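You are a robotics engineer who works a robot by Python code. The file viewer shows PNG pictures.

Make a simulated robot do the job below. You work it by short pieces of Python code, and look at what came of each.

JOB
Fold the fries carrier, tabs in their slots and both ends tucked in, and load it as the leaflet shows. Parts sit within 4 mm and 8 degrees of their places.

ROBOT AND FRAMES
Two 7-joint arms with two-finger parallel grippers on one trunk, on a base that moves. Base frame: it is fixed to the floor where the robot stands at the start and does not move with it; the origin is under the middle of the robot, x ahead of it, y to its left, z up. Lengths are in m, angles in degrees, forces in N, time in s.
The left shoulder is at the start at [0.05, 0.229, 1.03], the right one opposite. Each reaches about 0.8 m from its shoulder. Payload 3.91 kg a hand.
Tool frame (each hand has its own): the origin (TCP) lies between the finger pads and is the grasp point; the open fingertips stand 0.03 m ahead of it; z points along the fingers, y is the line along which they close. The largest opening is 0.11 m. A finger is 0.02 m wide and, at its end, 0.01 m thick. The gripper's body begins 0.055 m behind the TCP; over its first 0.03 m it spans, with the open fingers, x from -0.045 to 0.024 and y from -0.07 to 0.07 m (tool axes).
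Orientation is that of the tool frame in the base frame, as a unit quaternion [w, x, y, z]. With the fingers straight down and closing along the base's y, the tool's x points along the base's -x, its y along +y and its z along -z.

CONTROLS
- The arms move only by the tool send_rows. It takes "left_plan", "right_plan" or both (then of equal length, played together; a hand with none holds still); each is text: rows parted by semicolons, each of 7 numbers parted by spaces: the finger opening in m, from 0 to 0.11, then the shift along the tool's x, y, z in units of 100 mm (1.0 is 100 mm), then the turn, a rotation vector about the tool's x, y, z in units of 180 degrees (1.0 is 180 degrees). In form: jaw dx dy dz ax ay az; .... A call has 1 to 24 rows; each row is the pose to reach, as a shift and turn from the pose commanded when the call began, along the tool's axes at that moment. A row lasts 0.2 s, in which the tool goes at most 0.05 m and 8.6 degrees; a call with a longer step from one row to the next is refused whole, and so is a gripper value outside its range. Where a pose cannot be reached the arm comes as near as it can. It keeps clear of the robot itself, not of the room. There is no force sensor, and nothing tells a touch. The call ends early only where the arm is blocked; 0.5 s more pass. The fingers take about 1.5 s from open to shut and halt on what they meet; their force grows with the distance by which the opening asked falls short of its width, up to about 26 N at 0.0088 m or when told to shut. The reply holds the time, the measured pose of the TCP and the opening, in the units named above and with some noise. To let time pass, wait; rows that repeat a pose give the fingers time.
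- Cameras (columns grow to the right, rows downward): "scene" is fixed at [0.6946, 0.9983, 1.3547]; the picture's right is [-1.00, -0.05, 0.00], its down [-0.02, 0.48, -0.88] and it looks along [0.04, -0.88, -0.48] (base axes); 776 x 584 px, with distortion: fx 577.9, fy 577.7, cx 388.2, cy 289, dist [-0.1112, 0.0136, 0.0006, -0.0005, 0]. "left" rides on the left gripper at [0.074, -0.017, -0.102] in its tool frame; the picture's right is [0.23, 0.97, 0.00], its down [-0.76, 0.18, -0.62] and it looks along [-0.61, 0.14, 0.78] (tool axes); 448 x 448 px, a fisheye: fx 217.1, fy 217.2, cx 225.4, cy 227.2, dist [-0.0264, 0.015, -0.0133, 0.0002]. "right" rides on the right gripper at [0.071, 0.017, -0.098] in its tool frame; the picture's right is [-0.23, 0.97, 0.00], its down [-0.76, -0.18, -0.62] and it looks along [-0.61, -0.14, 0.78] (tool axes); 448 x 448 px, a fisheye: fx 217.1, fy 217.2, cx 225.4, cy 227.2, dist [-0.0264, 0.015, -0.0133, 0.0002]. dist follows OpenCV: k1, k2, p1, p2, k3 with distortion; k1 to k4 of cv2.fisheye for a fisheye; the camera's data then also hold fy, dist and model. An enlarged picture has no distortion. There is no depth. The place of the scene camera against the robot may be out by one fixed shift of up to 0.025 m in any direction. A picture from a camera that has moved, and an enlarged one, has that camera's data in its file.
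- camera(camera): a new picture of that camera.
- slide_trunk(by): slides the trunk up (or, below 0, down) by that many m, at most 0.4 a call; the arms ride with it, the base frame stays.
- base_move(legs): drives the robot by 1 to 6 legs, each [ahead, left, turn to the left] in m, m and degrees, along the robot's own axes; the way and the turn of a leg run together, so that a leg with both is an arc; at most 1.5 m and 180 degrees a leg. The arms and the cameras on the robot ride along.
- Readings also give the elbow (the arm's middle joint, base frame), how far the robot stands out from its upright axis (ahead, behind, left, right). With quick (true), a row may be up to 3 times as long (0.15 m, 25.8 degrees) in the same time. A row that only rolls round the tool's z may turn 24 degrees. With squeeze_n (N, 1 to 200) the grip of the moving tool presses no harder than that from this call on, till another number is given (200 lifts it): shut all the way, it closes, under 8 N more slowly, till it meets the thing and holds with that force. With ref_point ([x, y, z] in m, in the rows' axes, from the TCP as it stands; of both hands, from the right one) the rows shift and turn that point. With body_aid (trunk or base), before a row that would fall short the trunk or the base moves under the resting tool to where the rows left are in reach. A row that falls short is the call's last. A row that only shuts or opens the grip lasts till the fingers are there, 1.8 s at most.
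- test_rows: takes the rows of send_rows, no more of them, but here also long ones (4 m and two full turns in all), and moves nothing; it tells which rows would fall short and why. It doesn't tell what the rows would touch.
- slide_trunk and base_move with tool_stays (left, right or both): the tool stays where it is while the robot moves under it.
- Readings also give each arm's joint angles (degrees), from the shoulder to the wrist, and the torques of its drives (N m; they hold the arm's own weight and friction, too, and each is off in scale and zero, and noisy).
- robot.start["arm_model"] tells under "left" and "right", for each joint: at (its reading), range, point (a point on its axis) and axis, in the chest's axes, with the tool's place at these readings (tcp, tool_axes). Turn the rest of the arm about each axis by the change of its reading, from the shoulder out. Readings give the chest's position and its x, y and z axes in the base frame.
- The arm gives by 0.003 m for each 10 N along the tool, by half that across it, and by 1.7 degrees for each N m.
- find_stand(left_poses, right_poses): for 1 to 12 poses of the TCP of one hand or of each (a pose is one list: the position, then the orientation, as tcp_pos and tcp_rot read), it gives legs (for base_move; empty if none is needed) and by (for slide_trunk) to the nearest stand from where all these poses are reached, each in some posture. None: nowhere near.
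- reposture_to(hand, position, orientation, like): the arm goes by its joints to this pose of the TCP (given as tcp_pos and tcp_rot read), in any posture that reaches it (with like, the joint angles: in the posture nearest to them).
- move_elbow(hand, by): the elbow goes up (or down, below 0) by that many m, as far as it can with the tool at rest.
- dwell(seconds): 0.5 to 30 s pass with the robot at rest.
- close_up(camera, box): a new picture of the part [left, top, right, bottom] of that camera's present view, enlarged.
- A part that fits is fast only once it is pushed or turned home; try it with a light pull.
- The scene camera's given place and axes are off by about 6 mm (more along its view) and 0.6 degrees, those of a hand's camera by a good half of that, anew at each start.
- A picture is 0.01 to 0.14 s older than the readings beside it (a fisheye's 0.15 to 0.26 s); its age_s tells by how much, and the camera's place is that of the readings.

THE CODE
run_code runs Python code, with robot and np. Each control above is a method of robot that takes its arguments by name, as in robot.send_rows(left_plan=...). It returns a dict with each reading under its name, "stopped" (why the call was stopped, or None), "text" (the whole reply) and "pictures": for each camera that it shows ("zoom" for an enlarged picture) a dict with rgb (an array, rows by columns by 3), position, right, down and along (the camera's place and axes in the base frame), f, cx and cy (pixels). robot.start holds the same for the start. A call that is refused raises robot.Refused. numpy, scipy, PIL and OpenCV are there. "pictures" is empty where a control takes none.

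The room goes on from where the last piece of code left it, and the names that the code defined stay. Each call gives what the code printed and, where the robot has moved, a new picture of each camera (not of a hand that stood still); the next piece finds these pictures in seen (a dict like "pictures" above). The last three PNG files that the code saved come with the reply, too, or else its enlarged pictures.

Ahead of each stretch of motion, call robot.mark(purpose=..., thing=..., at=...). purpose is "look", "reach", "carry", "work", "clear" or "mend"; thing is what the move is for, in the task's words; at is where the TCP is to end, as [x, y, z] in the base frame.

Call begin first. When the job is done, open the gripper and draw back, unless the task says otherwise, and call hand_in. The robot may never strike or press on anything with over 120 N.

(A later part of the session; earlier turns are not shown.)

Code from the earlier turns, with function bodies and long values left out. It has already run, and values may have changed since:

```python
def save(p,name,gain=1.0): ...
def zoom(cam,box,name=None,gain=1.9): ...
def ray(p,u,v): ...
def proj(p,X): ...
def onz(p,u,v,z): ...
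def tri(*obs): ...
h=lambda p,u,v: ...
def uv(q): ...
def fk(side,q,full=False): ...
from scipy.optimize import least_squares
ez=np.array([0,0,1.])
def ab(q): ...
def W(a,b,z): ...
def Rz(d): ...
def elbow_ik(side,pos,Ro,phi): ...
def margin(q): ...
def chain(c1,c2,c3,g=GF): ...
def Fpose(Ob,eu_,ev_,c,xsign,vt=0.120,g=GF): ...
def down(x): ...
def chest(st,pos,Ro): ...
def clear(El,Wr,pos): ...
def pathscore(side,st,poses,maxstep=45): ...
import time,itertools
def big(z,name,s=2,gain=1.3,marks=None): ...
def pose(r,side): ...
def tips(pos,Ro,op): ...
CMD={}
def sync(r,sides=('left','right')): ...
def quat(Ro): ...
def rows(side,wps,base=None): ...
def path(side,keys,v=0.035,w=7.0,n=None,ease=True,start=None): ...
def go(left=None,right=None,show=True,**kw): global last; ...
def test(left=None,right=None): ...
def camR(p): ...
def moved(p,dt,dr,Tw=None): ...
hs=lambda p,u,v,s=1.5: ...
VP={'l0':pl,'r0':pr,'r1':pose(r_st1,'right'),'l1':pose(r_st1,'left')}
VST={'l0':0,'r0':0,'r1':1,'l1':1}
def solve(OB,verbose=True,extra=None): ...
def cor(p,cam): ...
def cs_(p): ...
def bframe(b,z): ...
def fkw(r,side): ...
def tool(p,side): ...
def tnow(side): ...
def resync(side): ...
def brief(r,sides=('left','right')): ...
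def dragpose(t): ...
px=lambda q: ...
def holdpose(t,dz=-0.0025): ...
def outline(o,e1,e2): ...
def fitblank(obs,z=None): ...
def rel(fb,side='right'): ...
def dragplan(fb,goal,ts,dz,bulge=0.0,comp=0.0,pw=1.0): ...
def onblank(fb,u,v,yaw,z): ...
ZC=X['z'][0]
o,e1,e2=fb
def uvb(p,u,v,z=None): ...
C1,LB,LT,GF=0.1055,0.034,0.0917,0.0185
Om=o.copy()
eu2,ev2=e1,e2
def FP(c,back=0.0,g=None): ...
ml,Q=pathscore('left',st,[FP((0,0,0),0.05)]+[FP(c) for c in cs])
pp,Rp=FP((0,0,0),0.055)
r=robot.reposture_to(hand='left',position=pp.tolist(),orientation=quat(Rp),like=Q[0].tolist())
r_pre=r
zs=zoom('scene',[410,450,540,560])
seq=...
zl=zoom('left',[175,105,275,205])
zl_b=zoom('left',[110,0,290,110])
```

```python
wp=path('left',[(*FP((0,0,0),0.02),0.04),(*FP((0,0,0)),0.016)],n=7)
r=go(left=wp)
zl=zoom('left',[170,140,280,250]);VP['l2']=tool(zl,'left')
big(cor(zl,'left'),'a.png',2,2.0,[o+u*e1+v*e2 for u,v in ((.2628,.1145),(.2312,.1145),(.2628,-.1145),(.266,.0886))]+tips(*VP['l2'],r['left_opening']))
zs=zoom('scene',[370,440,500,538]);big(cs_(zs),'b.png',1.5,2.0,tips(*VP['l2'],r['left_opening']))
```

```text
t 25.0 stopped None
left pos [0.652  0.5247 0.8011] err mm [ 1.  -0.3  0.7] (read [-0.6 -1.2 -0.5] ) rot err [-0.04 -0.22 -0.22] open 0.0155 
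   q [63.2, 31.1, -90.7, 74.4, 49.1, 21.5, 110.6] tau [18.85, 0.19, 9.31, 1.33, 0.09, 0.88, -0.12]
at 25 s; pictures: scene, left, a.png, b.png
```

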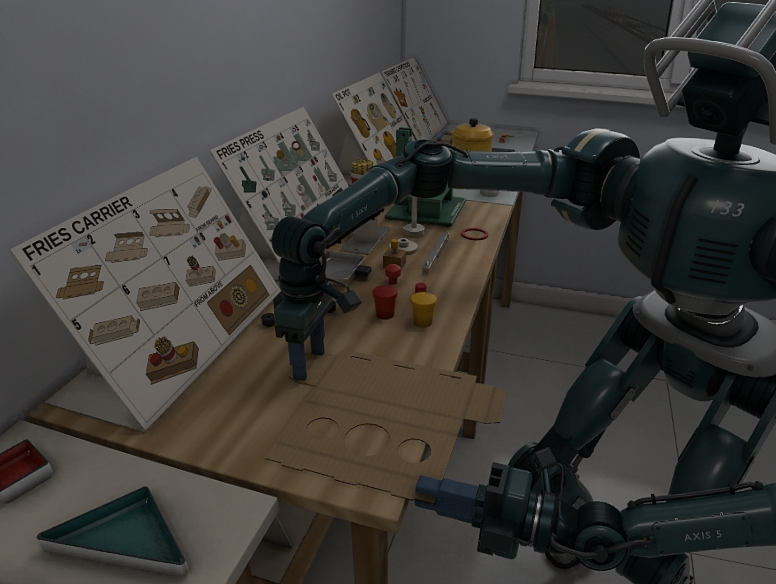

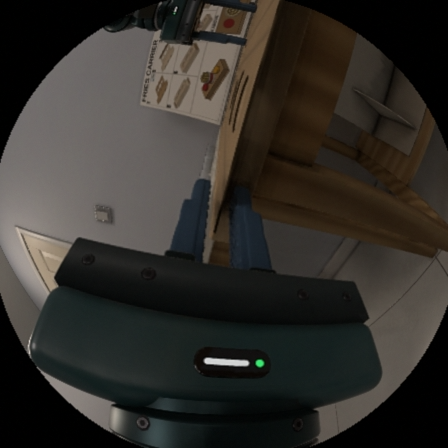

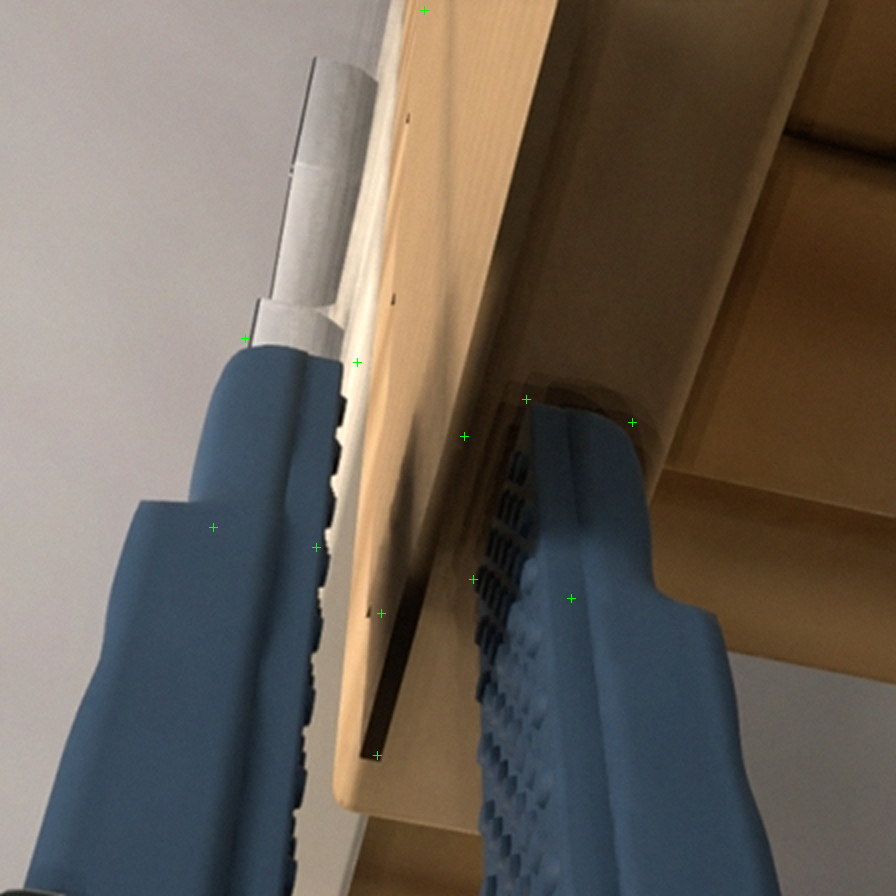

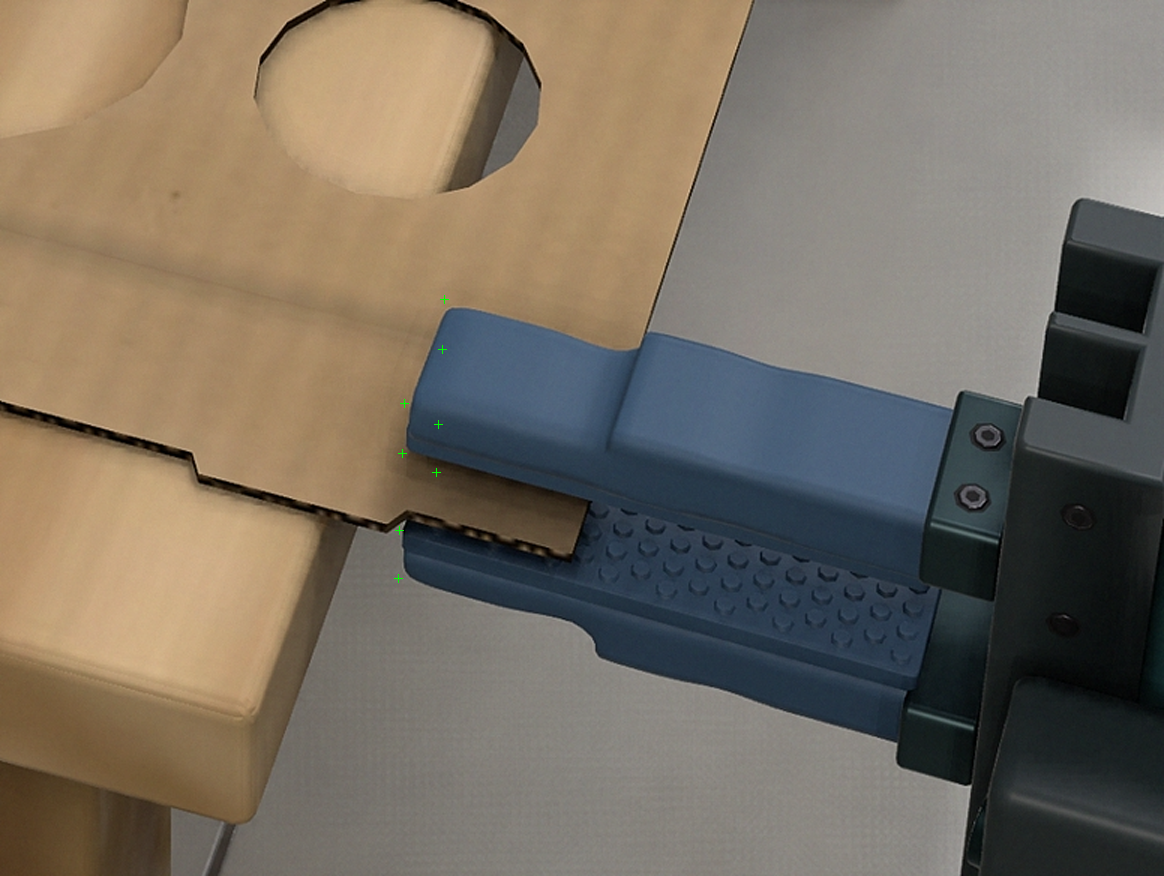

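```python
def foldrows(keys,jaw=0.0,step=7.5,ease=True):
    ks=np.array(keys,float)
    seg=[max(abs((b-a).sum()),np.abs(b-a).max(),1e-3)/step for a,b in zip(ks[:-1],ks[1:])];s=np.r_[0,np.cumsum(seg)]
    N=int(np.ceil(s[-1]+(1.1 if ease else 0)));vel=np.ones(N)
    if ease and N>=3: vel[0]=vel[-1]=0.45
    t=np.cumsum(vel)/vel.sum()*s[-1]
    return [(*FP([np.interp(x,s,ks[:,i]) for i in range(3)]),jaw) for x in t]
robot.mark(purpose='work',thing='fold the tab wall of the fries carrier',at=FP((0,0,105))[0].round(3).tolist())
wp=[(*FP((0,0,0)),0.0)]+foldrows([(0,0,0),(0,0,105)])
r=go(left=wp)
def prof(c,v,o_=None):
    p1,p2,p3,pe,a3=chain(*c,0.0316);return [Om+eu2*q[0]+ez*q[1]+ev2*v for q in (np.zeros(2),p1,p2,p3,pe)]
zs=zoom('scene',[240,340,520,550]);big(cs_(zs),'a.png',1.5,2.0,prof((0,0,105),.1142)+prof((0,0,105),-.1142))
```

```text
t 29.1 stopped None
left pos [0.6445 0.5025 0.8188] err mm [-0.5  0.   0.5] (read [-0.7  1.4 -0.2] ) rot err [0.17 0.11 0.35] open 0.0011 
   q [50.5, 31.2, -69.4, 82.5, 6.6, 9.3, 35.4] tau [16.22, -0.88, 8.05, 4.26, 0.01, 0.8, -0.16]
at 29 s; pictures: scene, left, a.png
```

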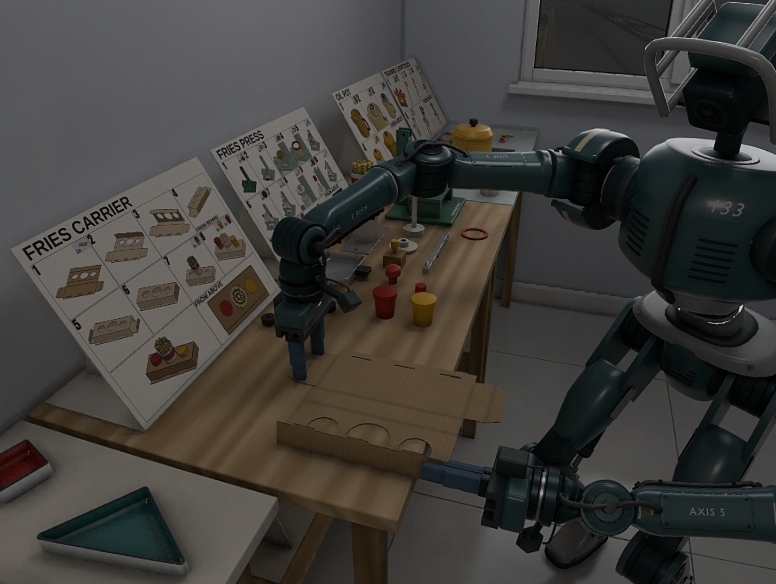

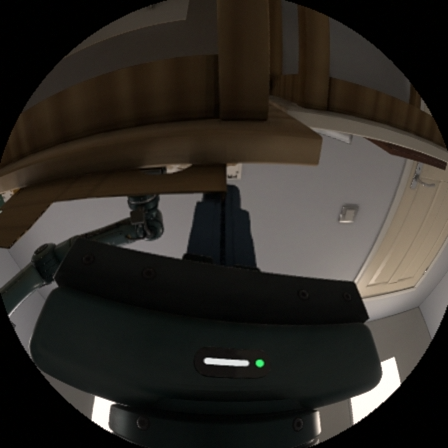

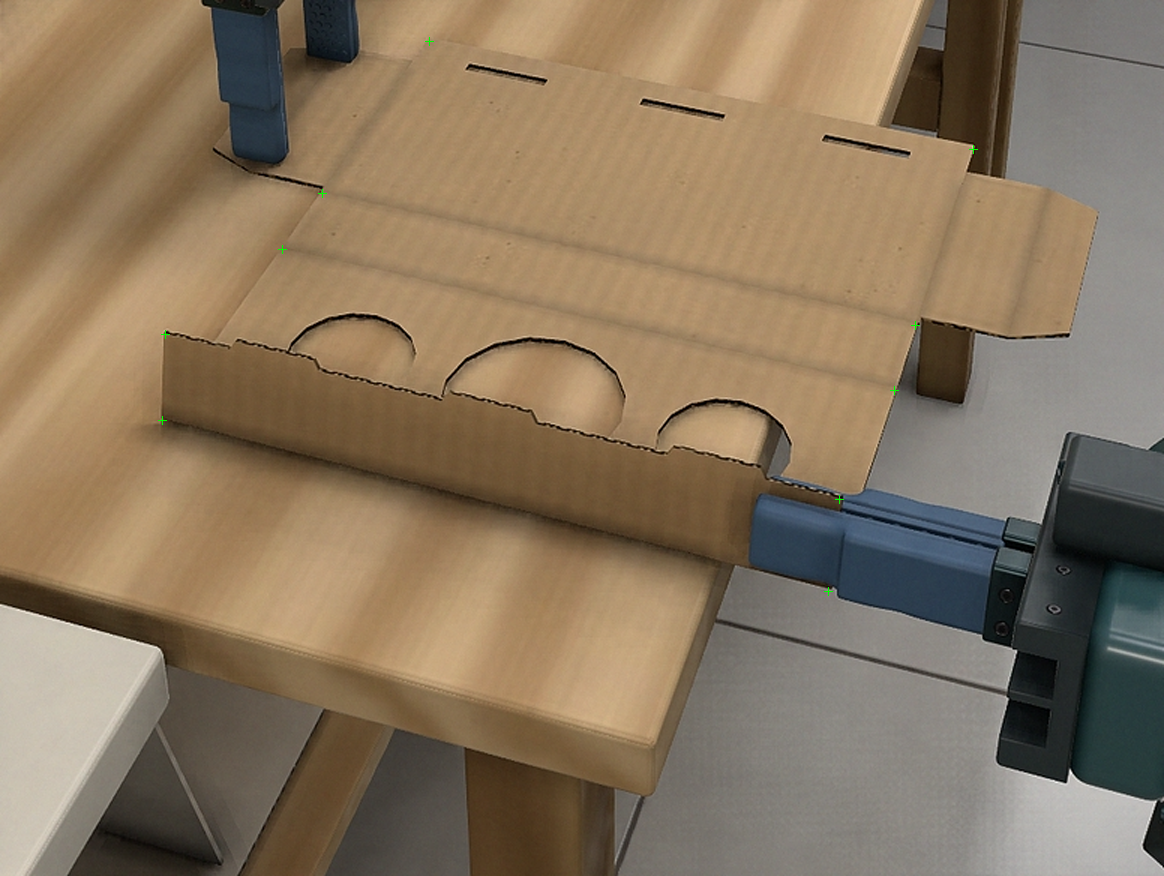

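```python
wp=[(*FP((0,0,99)),0.008),(*FP((0,0,93)),0.02),(*FP((0,0,90)),0.022),(*FP((0,0,90)),0.022)]
r=go(left=wp)
zs=zoom('scene',[255,395,385,493]);big(cs_(zs),'a.png',1.5,2.0,[prof((0,0,c),-.1142)[4] for c in range(50,111,10)]+prof((0,0,0),-.1142)[1:4])
```

```text
t 30.2 stopped None
left pos [0.6463 0.506  0.8187] err mm [ 0.  -1.1 -0.3] (read [-0.6  1.1 -0.5] ) rot err [ 0.33 -0.21  0.01] open 0.0223 
   q [52.5, 31.3, -71.9, 81.1, 13.7, 10.9, 44.9] tau [16.82, 1.71, 9.67, 3.47, 0.09, 0.75, -0.23]
at 30 s; pictures: scene, left, a.png
```

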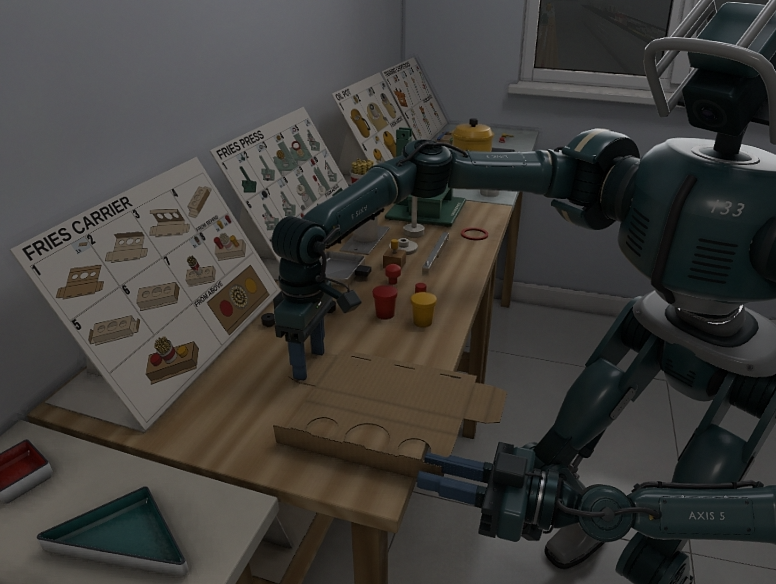

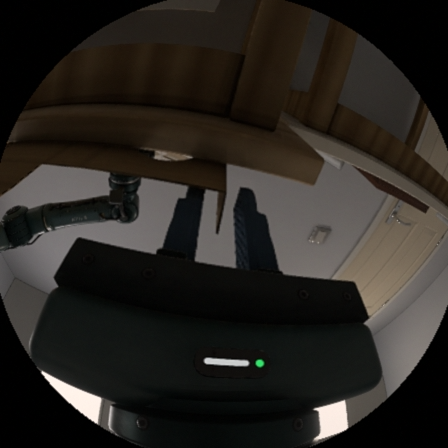

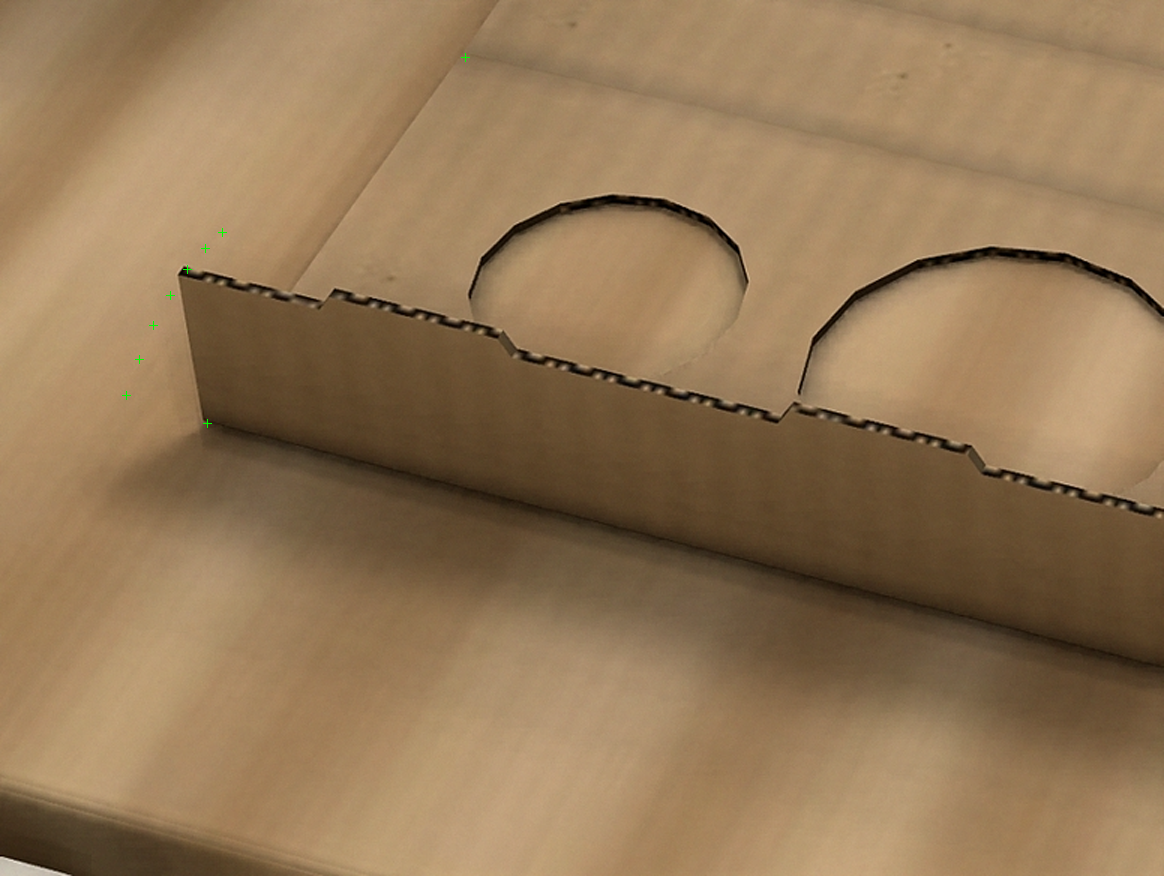

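```python
robot.mark(purpose='work',thing='fold the top panel of the fries carrier',at=FP((16,106,104))[0].round(3).tolist())
wp=[(*FP((0,0,90)),0.0)]+foldrows([(0,0,90),(2,4,98),(8,14,103),(14,40,104),(16,106,104)])
print(len(wp))
r=go(left=wp)
c=(16,106,104)
zs=zoom('scene',[240,280,520,490]);big(cs_(zs),'a.png',1.5,2.0,prof(c,.1142)+prof(c,-.1142))
```

```text
21
t 35.2 stopped None
left pos [0.6077 0.3565 0.8744] err mm [ 1.3 -1.4  0.1] (read [ 0.9 -2.   0.7] ) rot err [-0.08 -0.35  0.55] open 0.0014 
   q [69.7, 30.6, -97.4, 111.3, -39.4, -31.3, -27.0] tau [14.74, 0.3, 7.86, 2.13, -0.45, 0.09, -0.24]
at 35 s; pictures: scene, left, a.png
```

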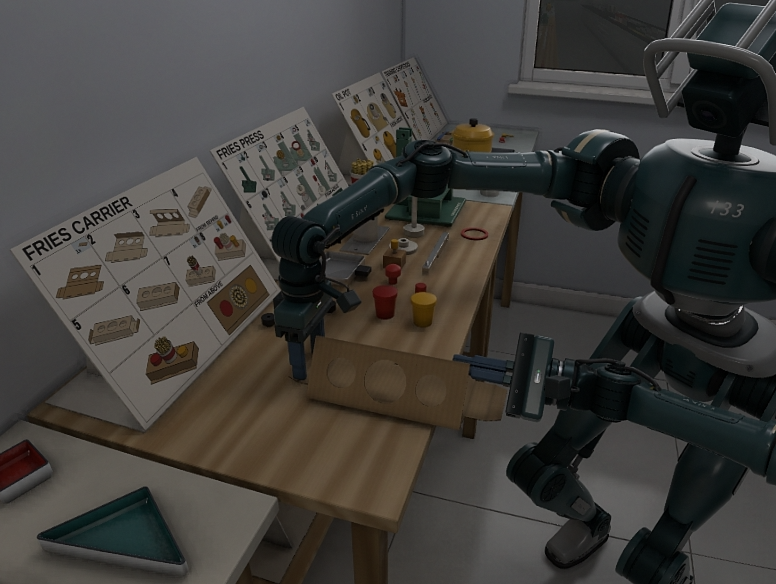

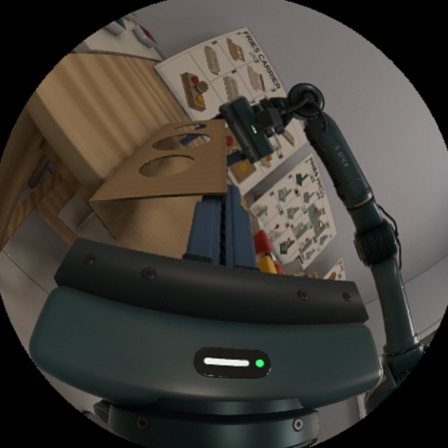

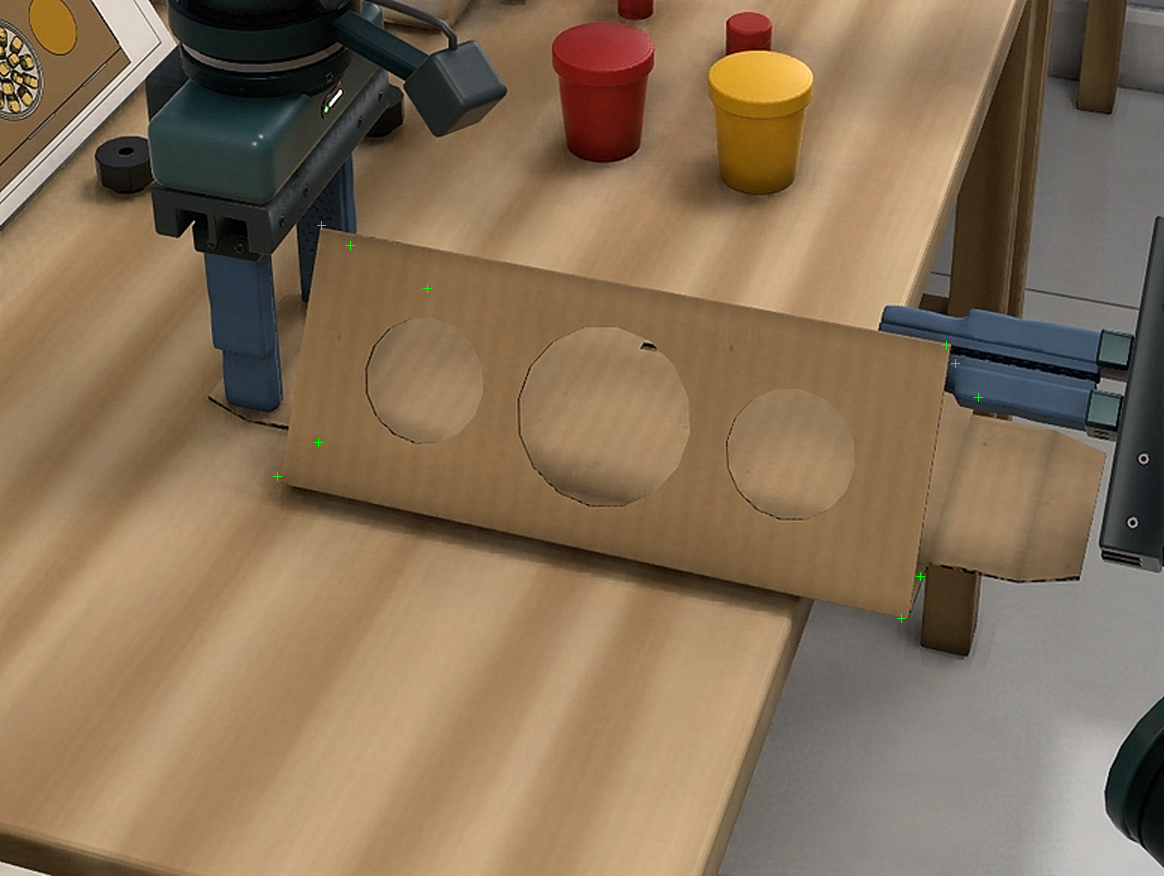

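```python
rr=robot.camera(camera='right')['pictures']['right']
def basepts(): return [o+u*e1+v*e2 for u,v in ((0,.115),(0,-.115),(.0119,-.0924),(.0161,-.0924),(.0119,-.0582),(.0161,-.0582),(.0119,-.0171),(.0161,-.0171),(.1028,-.1158),(.017,-.1155),(.017,.1155),(.0248,.1665),(.0946,.1665),(.1028,.1158))]
zr=zoom('right',[90,20,330,220]);big(cor(zr,'right'),'a.png',2,1.6,basepts()+prof(c,-.1142))
zl=zoom('left',[60,90,280,260]);big(cor(zl,'left'),'b.png',2,1.6,basepts()+prof(c,.1142)+prof(c,-.1142))
zs=zoom('scene',[400,345,530,443]);big(cs_(zs),'c.png',1.5,2.0,basepts()+prof(c,.1142))
```

```text
at 35 s; pictures: a.png, b.png, c.png
```

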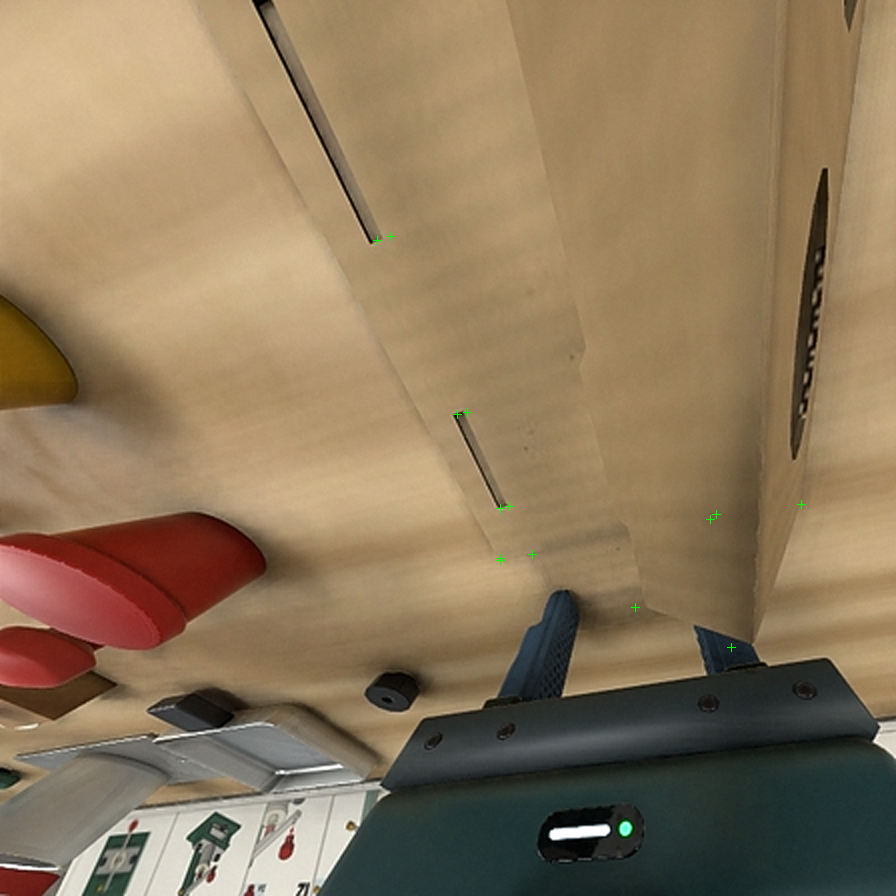

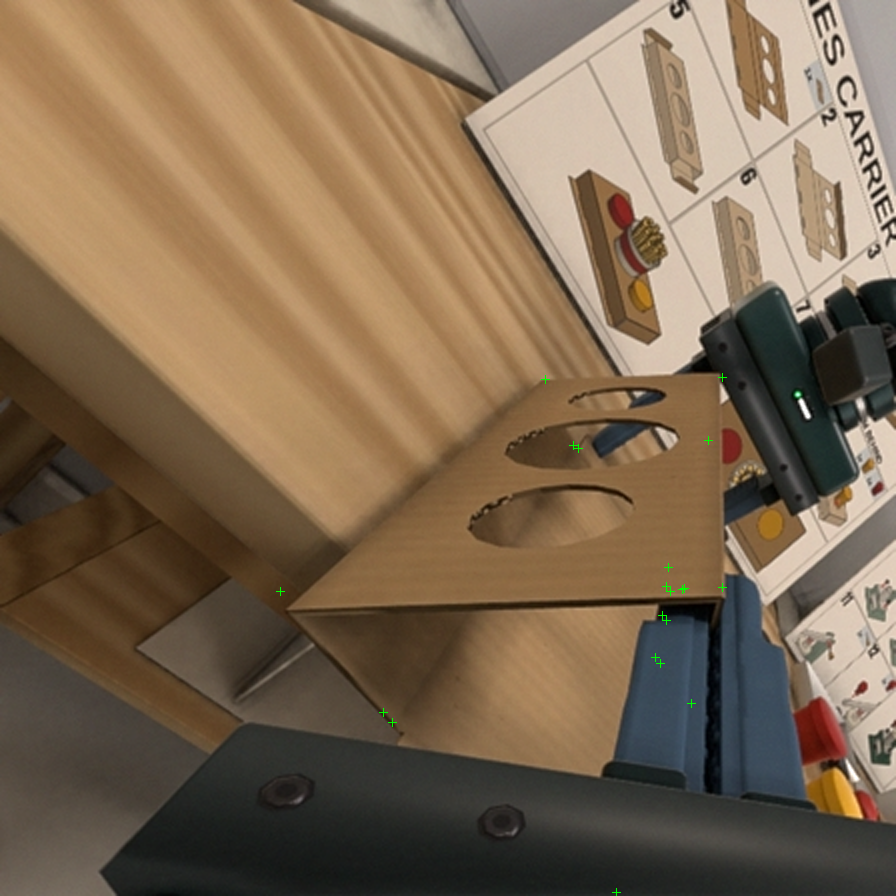

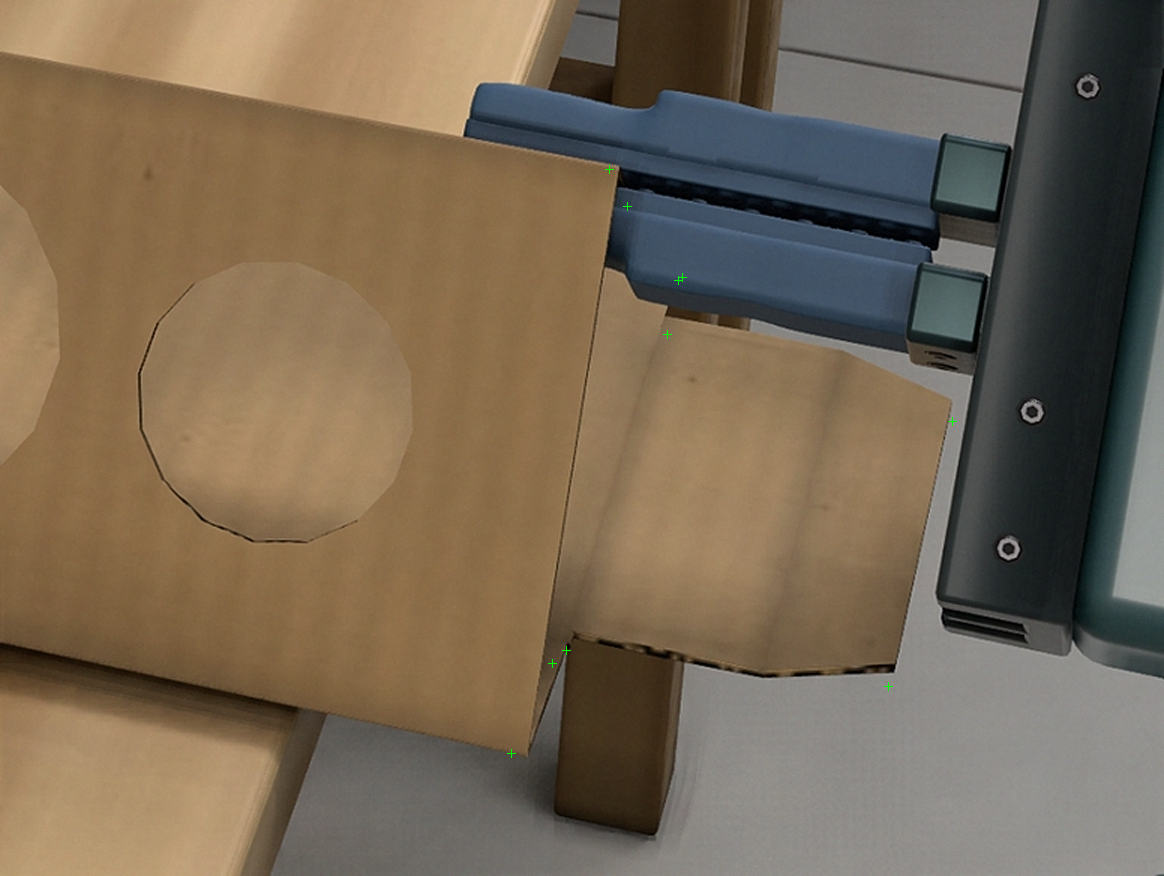

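```python
def ppt(state,pan,s,v,n=0.0):
    """state: x,y,yaw,c1,c2,c3; point s m along panel, v across, n toward the inner face"""
    x,y,yw,*c=state[:6];E1=np.array([np.cos(yw),np.sin(yw),0]);E2=np.cross(ez,E1)
    p1,p2,p3,_,_=chain(*c);st_={'S':(np.zeros(2),0),'B':(p1,c[0]),'T':(p2,c[0]+c[1]),'F':(p3,sum(c))}[pan];a=np.radians(st_[1])
    q=st_[0]+s*np.array([np.cos(a),np.sin(a)])+n*np.array([-np.sin(a),np.cos(a)])
    return np.array([x,y,ZC-0.0008])+E1*q[0]+ez*q[1]+E2*v
def fitstate(obs,x0,sig=(.01,.01,.05,8,8,8)):
    x0=np.array(x0,float)
    def f(x): return np.r_[np.concatenate([(proj(p,ppt(x,*pt))[0]-(u,v))/sg for pt,(p,u,v),sg in obs]),(x-x0)/np.array(sig)]
    s=least_squares(f,x0,x_scale=np.array(sig));sd=np.sqrt(np.diag(np.linalg.inv(s.jac.T@s.jac)))
    print('state',s.x[:2],round(np.degrees(s.x[2]),2),s.x[3:].round(1),'sd',sd[:2],np.degrees(sd[2]).round(2),sd[3:].round(1));print('res',s.fun[:-6].round(1));return s.x
zs0=cs_(zoom('scene',[240,280,520,490]));zc=cs_(zs);zrc=cor(zr,'right');zlc=cor(zl,'left')
t=0.0008
obs=[(('T',0,.1142,-t),hs(zc,527,754),2),(('T',LT,.1142,-t),hs(zc,619,168),2),(('S',.1028,.1153,t),hs(zc,574,632),2),(('S',.0948,.1661,t),hs(zc,895,664),2),(('S',.0253,.1662,t),hs(zc,952,401),2),(('S',.017,.1153,t),hs(zc,665,317),2),
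(('T',0,-.1142,-t),hs(zs0,289,485),1.5),(('T',LT,-.1142,-t),hs(zs0,322,229),1.5),
(('S',.0119,-.017,t),h(zrc,371,243),2),(('S',.0119,-.058,t),h(zrc,453,414),2),(('S',.0119,-.092,t),h(zrc,501,508),2),(('F',.0316,-.1142,-t),h(zrc,646,607),5),(('F',0,-.1142,-t),h(zrc,753,643),8),
(('T',0,.1142,-t),h(zlc,286,609),8),(('T',LT,.1142,-t),h(zlc,724,597),8),(('S',.1028,.1153,t),h(zlc,403,735),8)]
S0=[Om[0],Om[1],np.arctan2(eu2[1],eu2[0]),16,106,104]
S1=fitstate(obs,S0);print('was',S0[:2],np.degrees(S0[2]))
```

```text
state [0.7028 0.2501] 76.15 [ 11.6 109.  106. ] sd [0.0003 0.0004] 0.14 [0.7 1.2 5. ]
res [ 0.1 -0.9 -0.7  0.4  0.8  0.   0.8  0.1  0.4  0.2  1.2  0.2 -3.2 -0.7 -0.5  1.  -0.   0.5  0.2  0.6 -0.5  0.2 -0.6 -0.4 -1.  -0.2 -0.1  0.3 -0.1  0.   0.2
  0.1]
was [np.float64(0.7027824339428675), np.float64(0.2527494654864771)] 75.06148291242998
at 35 s; pictures: 110_zoom.png
```

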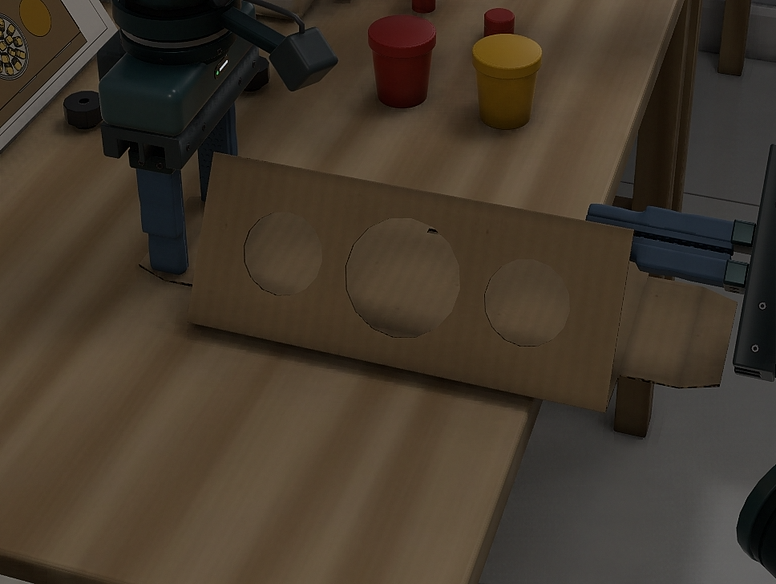

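```python
def inF(state,p):
    a=ppt(state,'F',0,0);M=np.stack([ppt(state,'F',1,0)-a,ppt(state,'F',0,1)-a,ppt(state,'F',0,0,1)-a],1);return M.T@(p-a)
print(inF(S1,CMD['left'][0]),inF(S1,tool(zl,'left')[0]),inF(S1,pose(r,'left')[0]))
def setframe(S_):
    global Om,eu2,ev2,o,e1,e2
    Om=np.array([S_[0],S_[1],ZC-0.0008]);eu2=np.array([np.cos(S_[2]),np.sin(S_[2]),0]);ev2=np.cross(ez,eu2);o=Om+0.0008*ez;e1,e2=eu2,ev2
setframe(S1)
print(FP((11.6,109,105))[0]-CMD['left'][0])
for c in [(11.6,109,105),(35,107,104),(58,105,103),(70,97,98),(85,86,93),(102,74,90),(103,75,90),(89,88,90),(89,89,91),(90,90,90)]:
    p1,p2,p3,pe,a3=chain(*c,0.0349);pg=chain(*c)[3];print(c,(p3*1000).round(1),'tab tip',(pe*1000).round(1),sum(c),'grip',(pg*1000).round(1))
```

```text
[0.0159 0.1194 0.0006] [ 0.0166  0.1178 -0.0003] [ 0.0166  0.1181 -0.0011]
[-0.0014 -0.0021 -0.0013]
(11.6, 109, 105) [92.1 85.8] tab tip [67.7 60.8] 225.6 grip [80.2 73.6]
(35, 107, 104) [61.1 76. ] tab tip [46.9 44.1] 246 grip [54.2 60.4]
(58, 105, 103) [35.8 55.6] tab tip [33.4 20.8] 266 grip [34.6 38.7]
(70, 97, 98) [27.8 52.6] tab tip [24.7 17.8] 265 grip [26.3 35.6]
(85, 86, 93) [17.9 48.2] tab tip [14.2 13.5] 264 grip [16.1 31.3]
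(102, 74, 90) [ 7.  39.7] tab tip [4.5 4.8] 266 grip [ 5.8 22.7]
(103, 75, 90) [ 6.2 36.3] tab tip [5.  1.5] 268 grip [ 5.6 19.3]
(89, 88, 90) [14.5 38.8] tab tip [12.7  3.9] 267 grip [13.6 21.8]
(89, 89, 91) [14.4 37.2] tab tip [13.8  2.3] 269 grip [14.2 20.2]
(90, 90, 90) [13.8 34. ] tab tip [13.8 -0.9] 270 grip [13.8 17. ]
at 35 s; pictures: none, as the robot has not moved
```

```python
GF=0.0168;VT=0.119
robot.mark(purpose='work',thing='fold the back wall of the fries carrier',at=FP((101,74,90))[0].round(3).tolist())
wp=foldrows([(11.6,109,105),(35,106,104),(56,104,103),(70,96,98),(85,85,93),(101,74,90)],step=6.5)
p,Ro,j=CMD['right'];p=p.copy();p[2]=0.8232
print(len(wp))
r=go(left=wp,right=[(p+0.001*ez,Ro,j),(p,Ro,j)])
c=(101,74,90)
zs=zoom('scene',[290,310,530,450]);big(cs_(zs),'a.png',1.5,2.0,prof(c,.1142)+prof(c,-.1142)+basepts()[-4:])
zr=zoom('right',[60,20,330,220]);big(cor(zr,'right'),'b.png',2,1.6,basepts()+prof(c,-.1142))
zl=zoom('left',[90,90,290,270]);big(cor(zl,'left'),'c.png',2,1.6,basepts()+prof(c,.1142))
```

```text
15
t 38.4 stopped None
left pos [0.5906 0.2855 0.8253] err mm [1.8 0.9 0.2] (read [ 0.   0.4 -0.2] ) rot err [0.1  0.11 0.56] open 0.0014 
   q [72.7, 18.5, -113.5, 111.5, -43.6, -51.1, -60.0] tau [13.89, -1.7, 7.6, 4.42, -1.29, 0.21, -0.29]
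right pos [0.8592 0.2705 0.8319] err mm [-1.4  0.1  8.7] (read [-0.8  0.9  8.2] ) rot err [0.05 0.03 0.59] open 0.0595 
   q [96.4, 32.0, -107.3, 51.9, -77.1, 82.5, -109.2] tau [7.14, -1.55, 1.61, -1.65, 0.24, -0.57, 0.26]
at 38 s; pictures: scene, left, a.png, b.png, c.png
```

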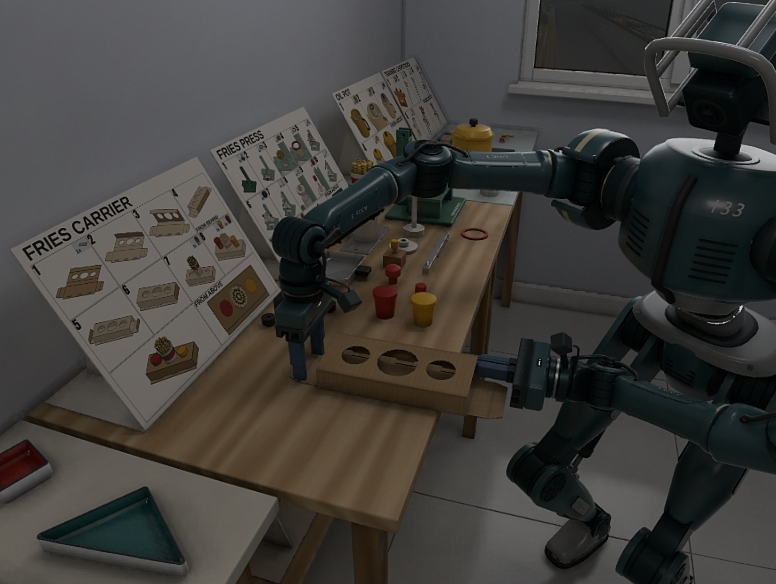

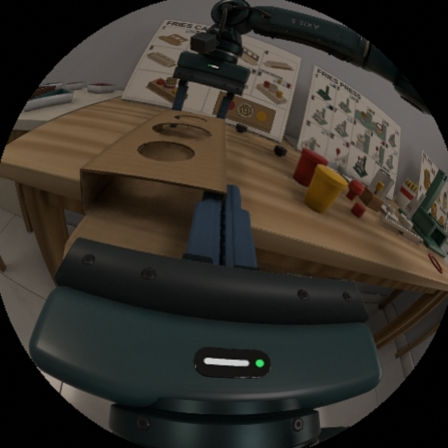

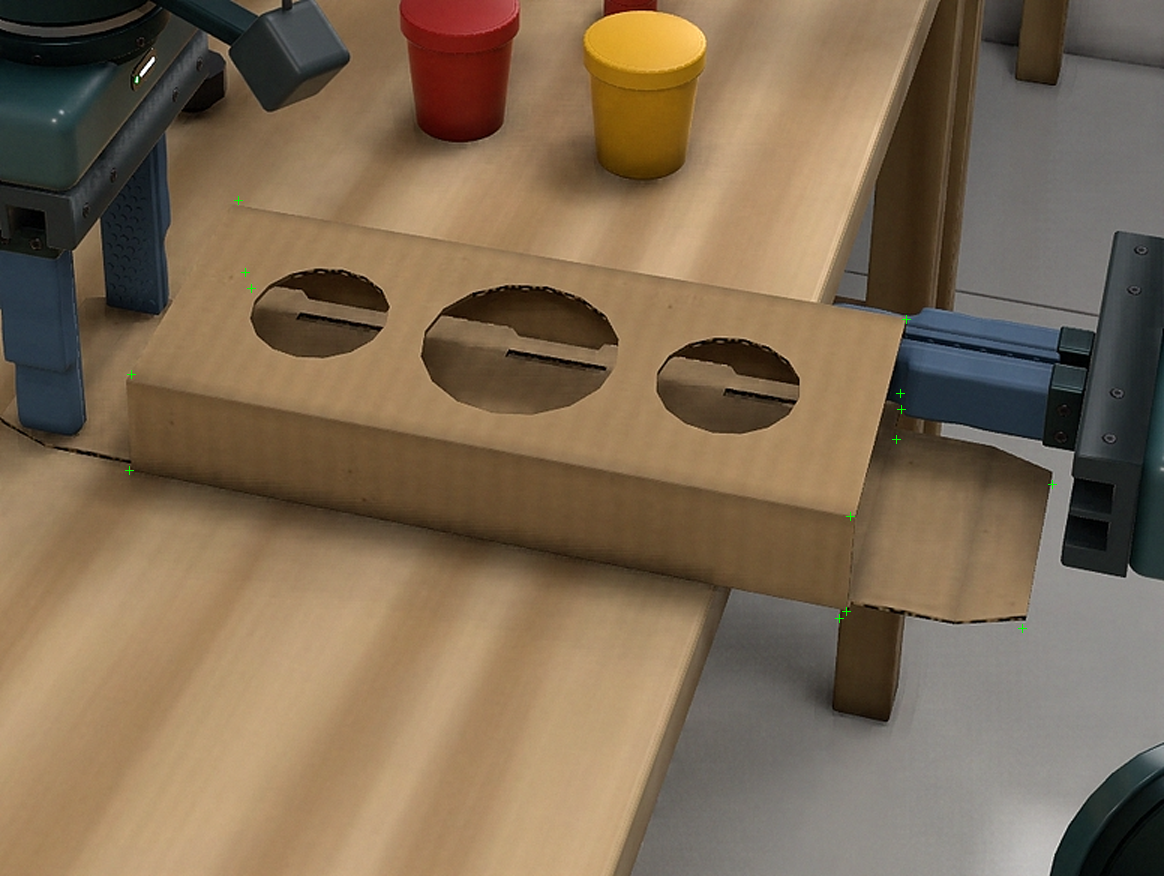

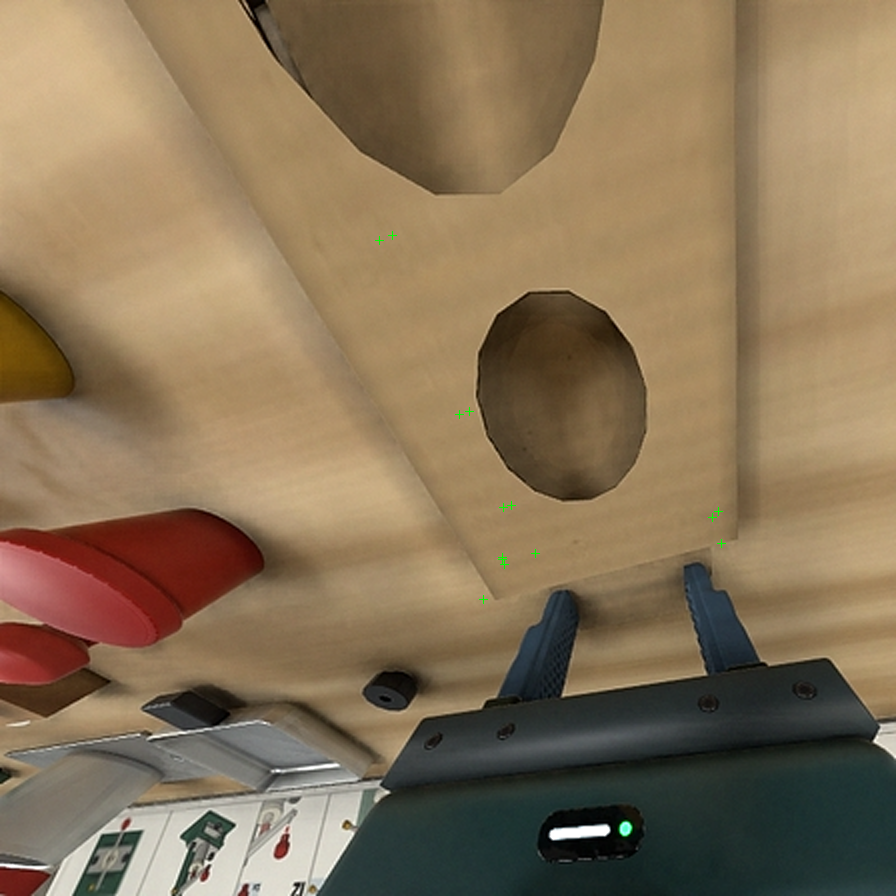

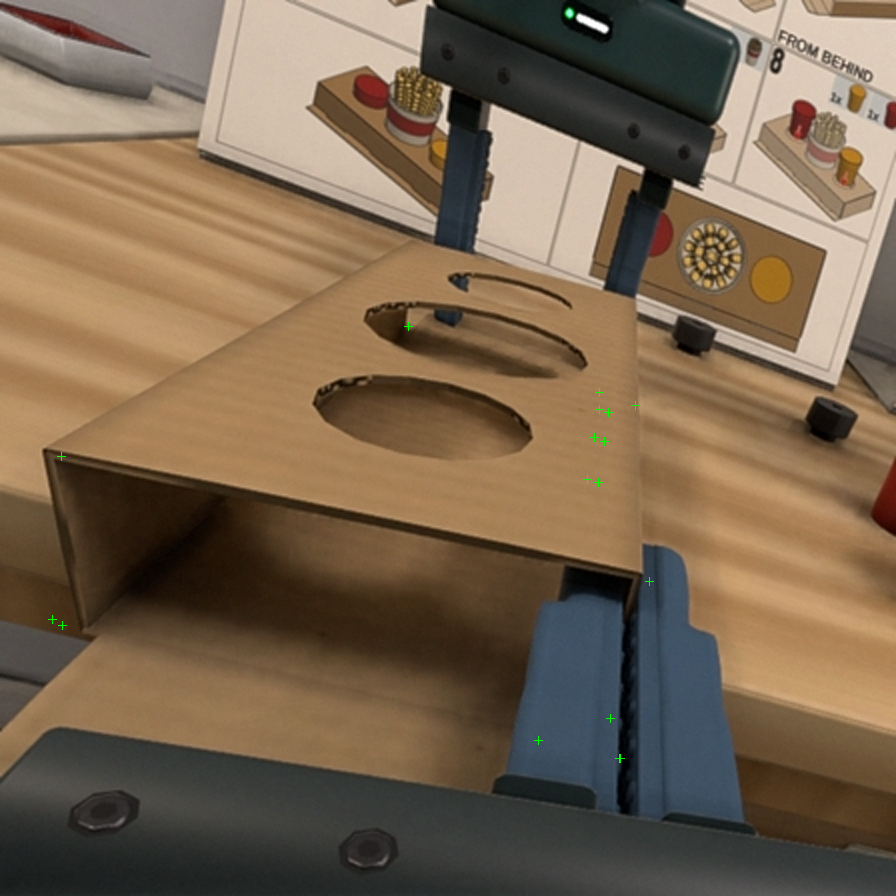

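```python
zA=zoom('scene',[400,335,530,433]);big(zA,'a.png',1.5,2.6)
zB=zoom('scene',[300,320,430,418]);big(zB,'b.png',1.5,2.6)
```

```text
at 38 s; pictures: a.png, b.png
```

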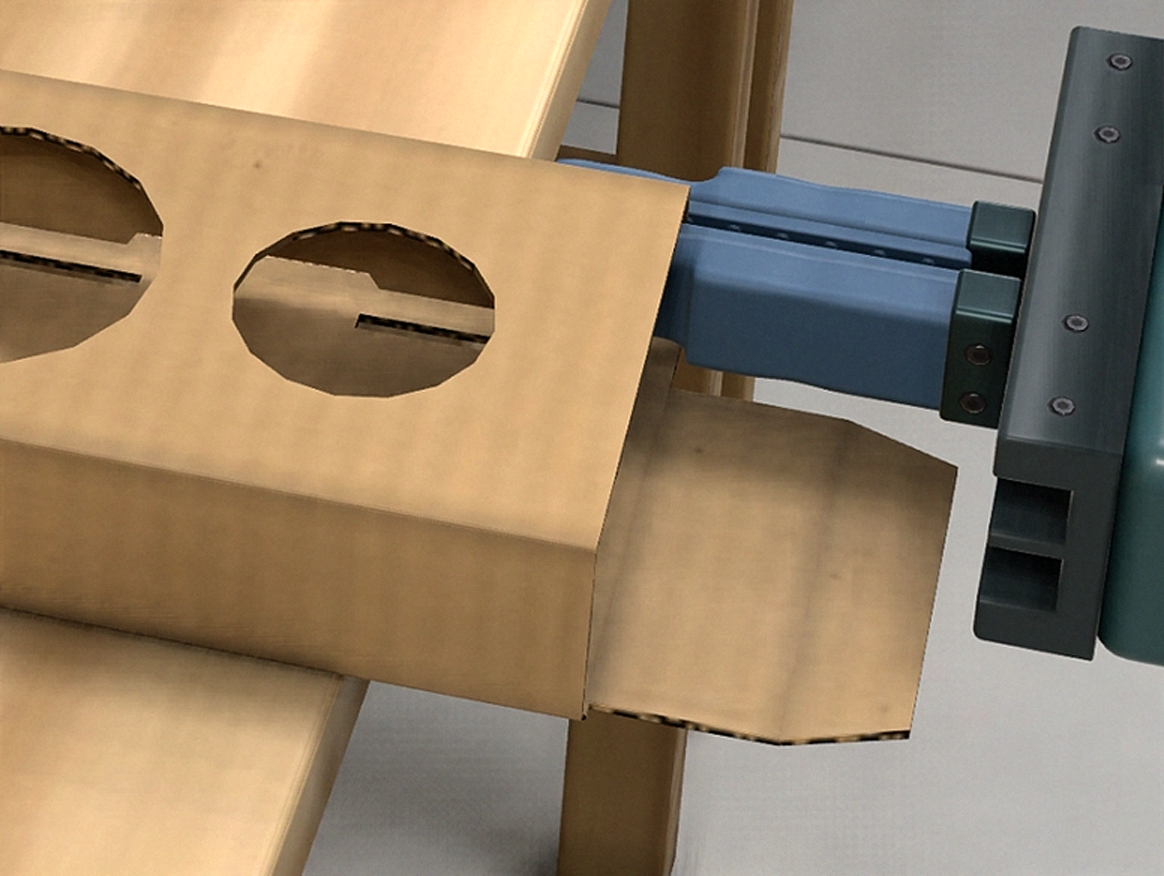

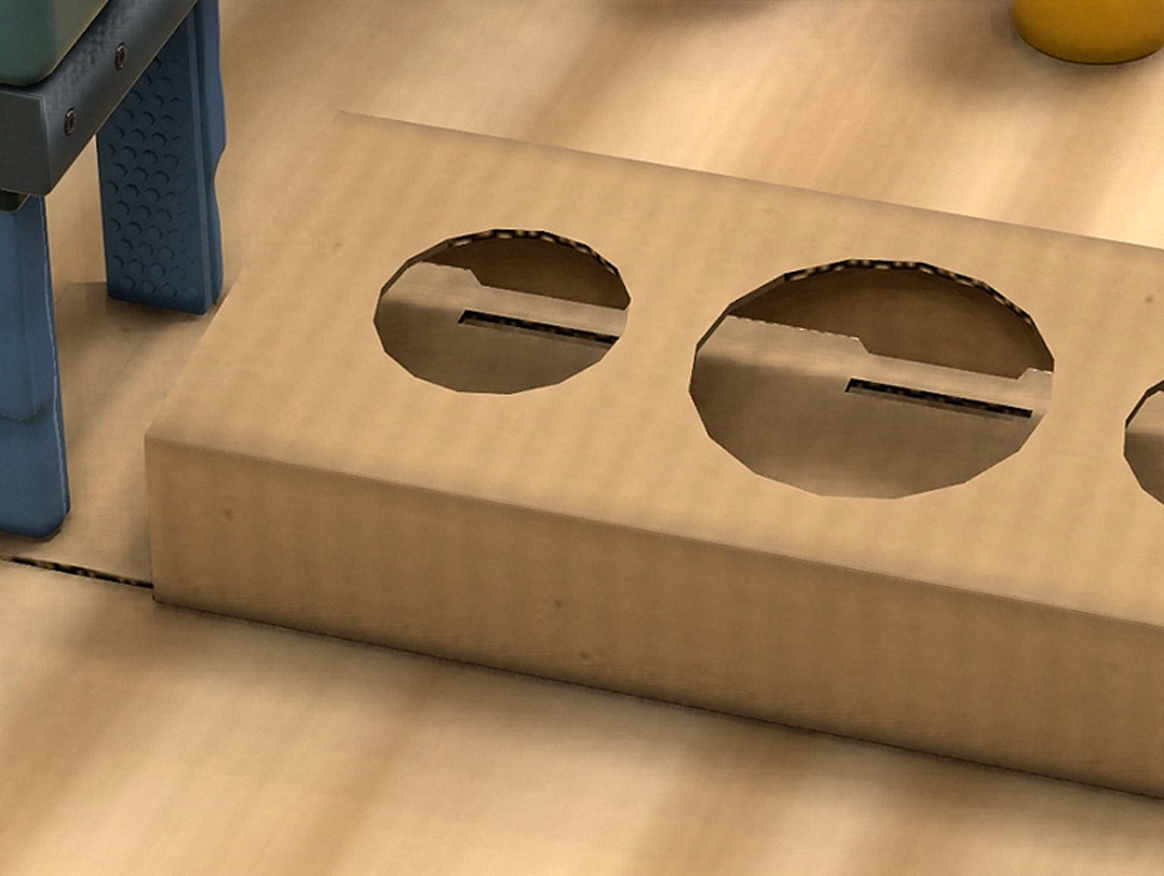

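```python
A_,B_=cs_(zA),cs_(zB);zrc=cor(zr,'right');zlc=cor(zl,'left')
obs=[(('T',0,.1142,-t),hs(A_,595,547),2),(('T',LT,.1142,-t),hs(A_,690,186),2),(('B',0,.1142,-t),hs(A_,583,719),2),(('S',.0948,.1661,t),hs(A_,910,731),2),(('S',.0253,.1662,t),hs(A_,957,467),2),(('S',.017,.1153,t),hs(A_,669,390),2),
(('S',.0119,.058,t),hs(A_,359,313),1.5),(('F',.0349,.0608,t),hs(A_,379,288),2),
(('T',0,-.1142,-t),hs(B_,145,435),2),(('T',LT,-.1142,-t),hs(B_,342,111),2),(('B',0,-.1142,-t),hs(B_,153,599),2),(('S',.0119,-.092,t),hs(B_,465,310),1.5),(('S',.0119,-.017,t),hs(B_,850,378),1.5),(('S',.0119,.017,t),hs(B_,1032,411),1.5),(('F',.0349,-.0139,t),hs(B_,868,352),2),(('F',.0349,.0139,t),hs(B_,1018,379),2),
(('T',LT,-.1142,-t),h(zrc,497,599),3),(('T',0,-.1142,-t),h(zrc,739,537),3),
(('T',0,.1142,-t),h(zlc,44,449),5),(('T',LT,.1142,-t),h(zlc,642,572),5),(('B',0,.1142,-t),h(zlc,80,632),5)]
S2=fitstate(obs,[*S1[:3],101,74,90]);print(S1[:2],np.degrees(S1[2]))
print(inF(S2,CMD['left'][0]),inF(S2,tool(zl,'left')[0]),inF(S2,pose(r,'left')[0]),chain(*S2[3:],.0349)[3])
def force(r,side,r0tau=None):
    pass
```

```text
state [0.7026 0.2465] 77.08 [90.1 85.1 88.4] sd [0.0001 0.0002] 0.09 [0.8 0.7 1.3]
res [-0.4 -0.1 -1.2 -0.2 -1.5 -0.4 -0.1 -0.4  0.3  0.4  1.2 -0.8  0.9  0.7 -0.1 -0.1  0.5 -0.2 -1.   0.2  1.4  0.5 -0.3  0.4  0.4  0.6 -0.2  0.1  0.3  0.2 -0.4
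 -0.1 -0.5 -0.  -0.6  0.3  0.3 -0.2  0.3  0.1 -0.3 -0.2]
[0.7028 0.2501] 76.15041259220177
[ 0.0171  0.1194 -0.0005] [0.0167 0.1179 0.0008] [ 0.0172  0.1195 -0.    ] [0.0102 0.0069]
at 38 s; pictures: none, as the robot has not moved
```

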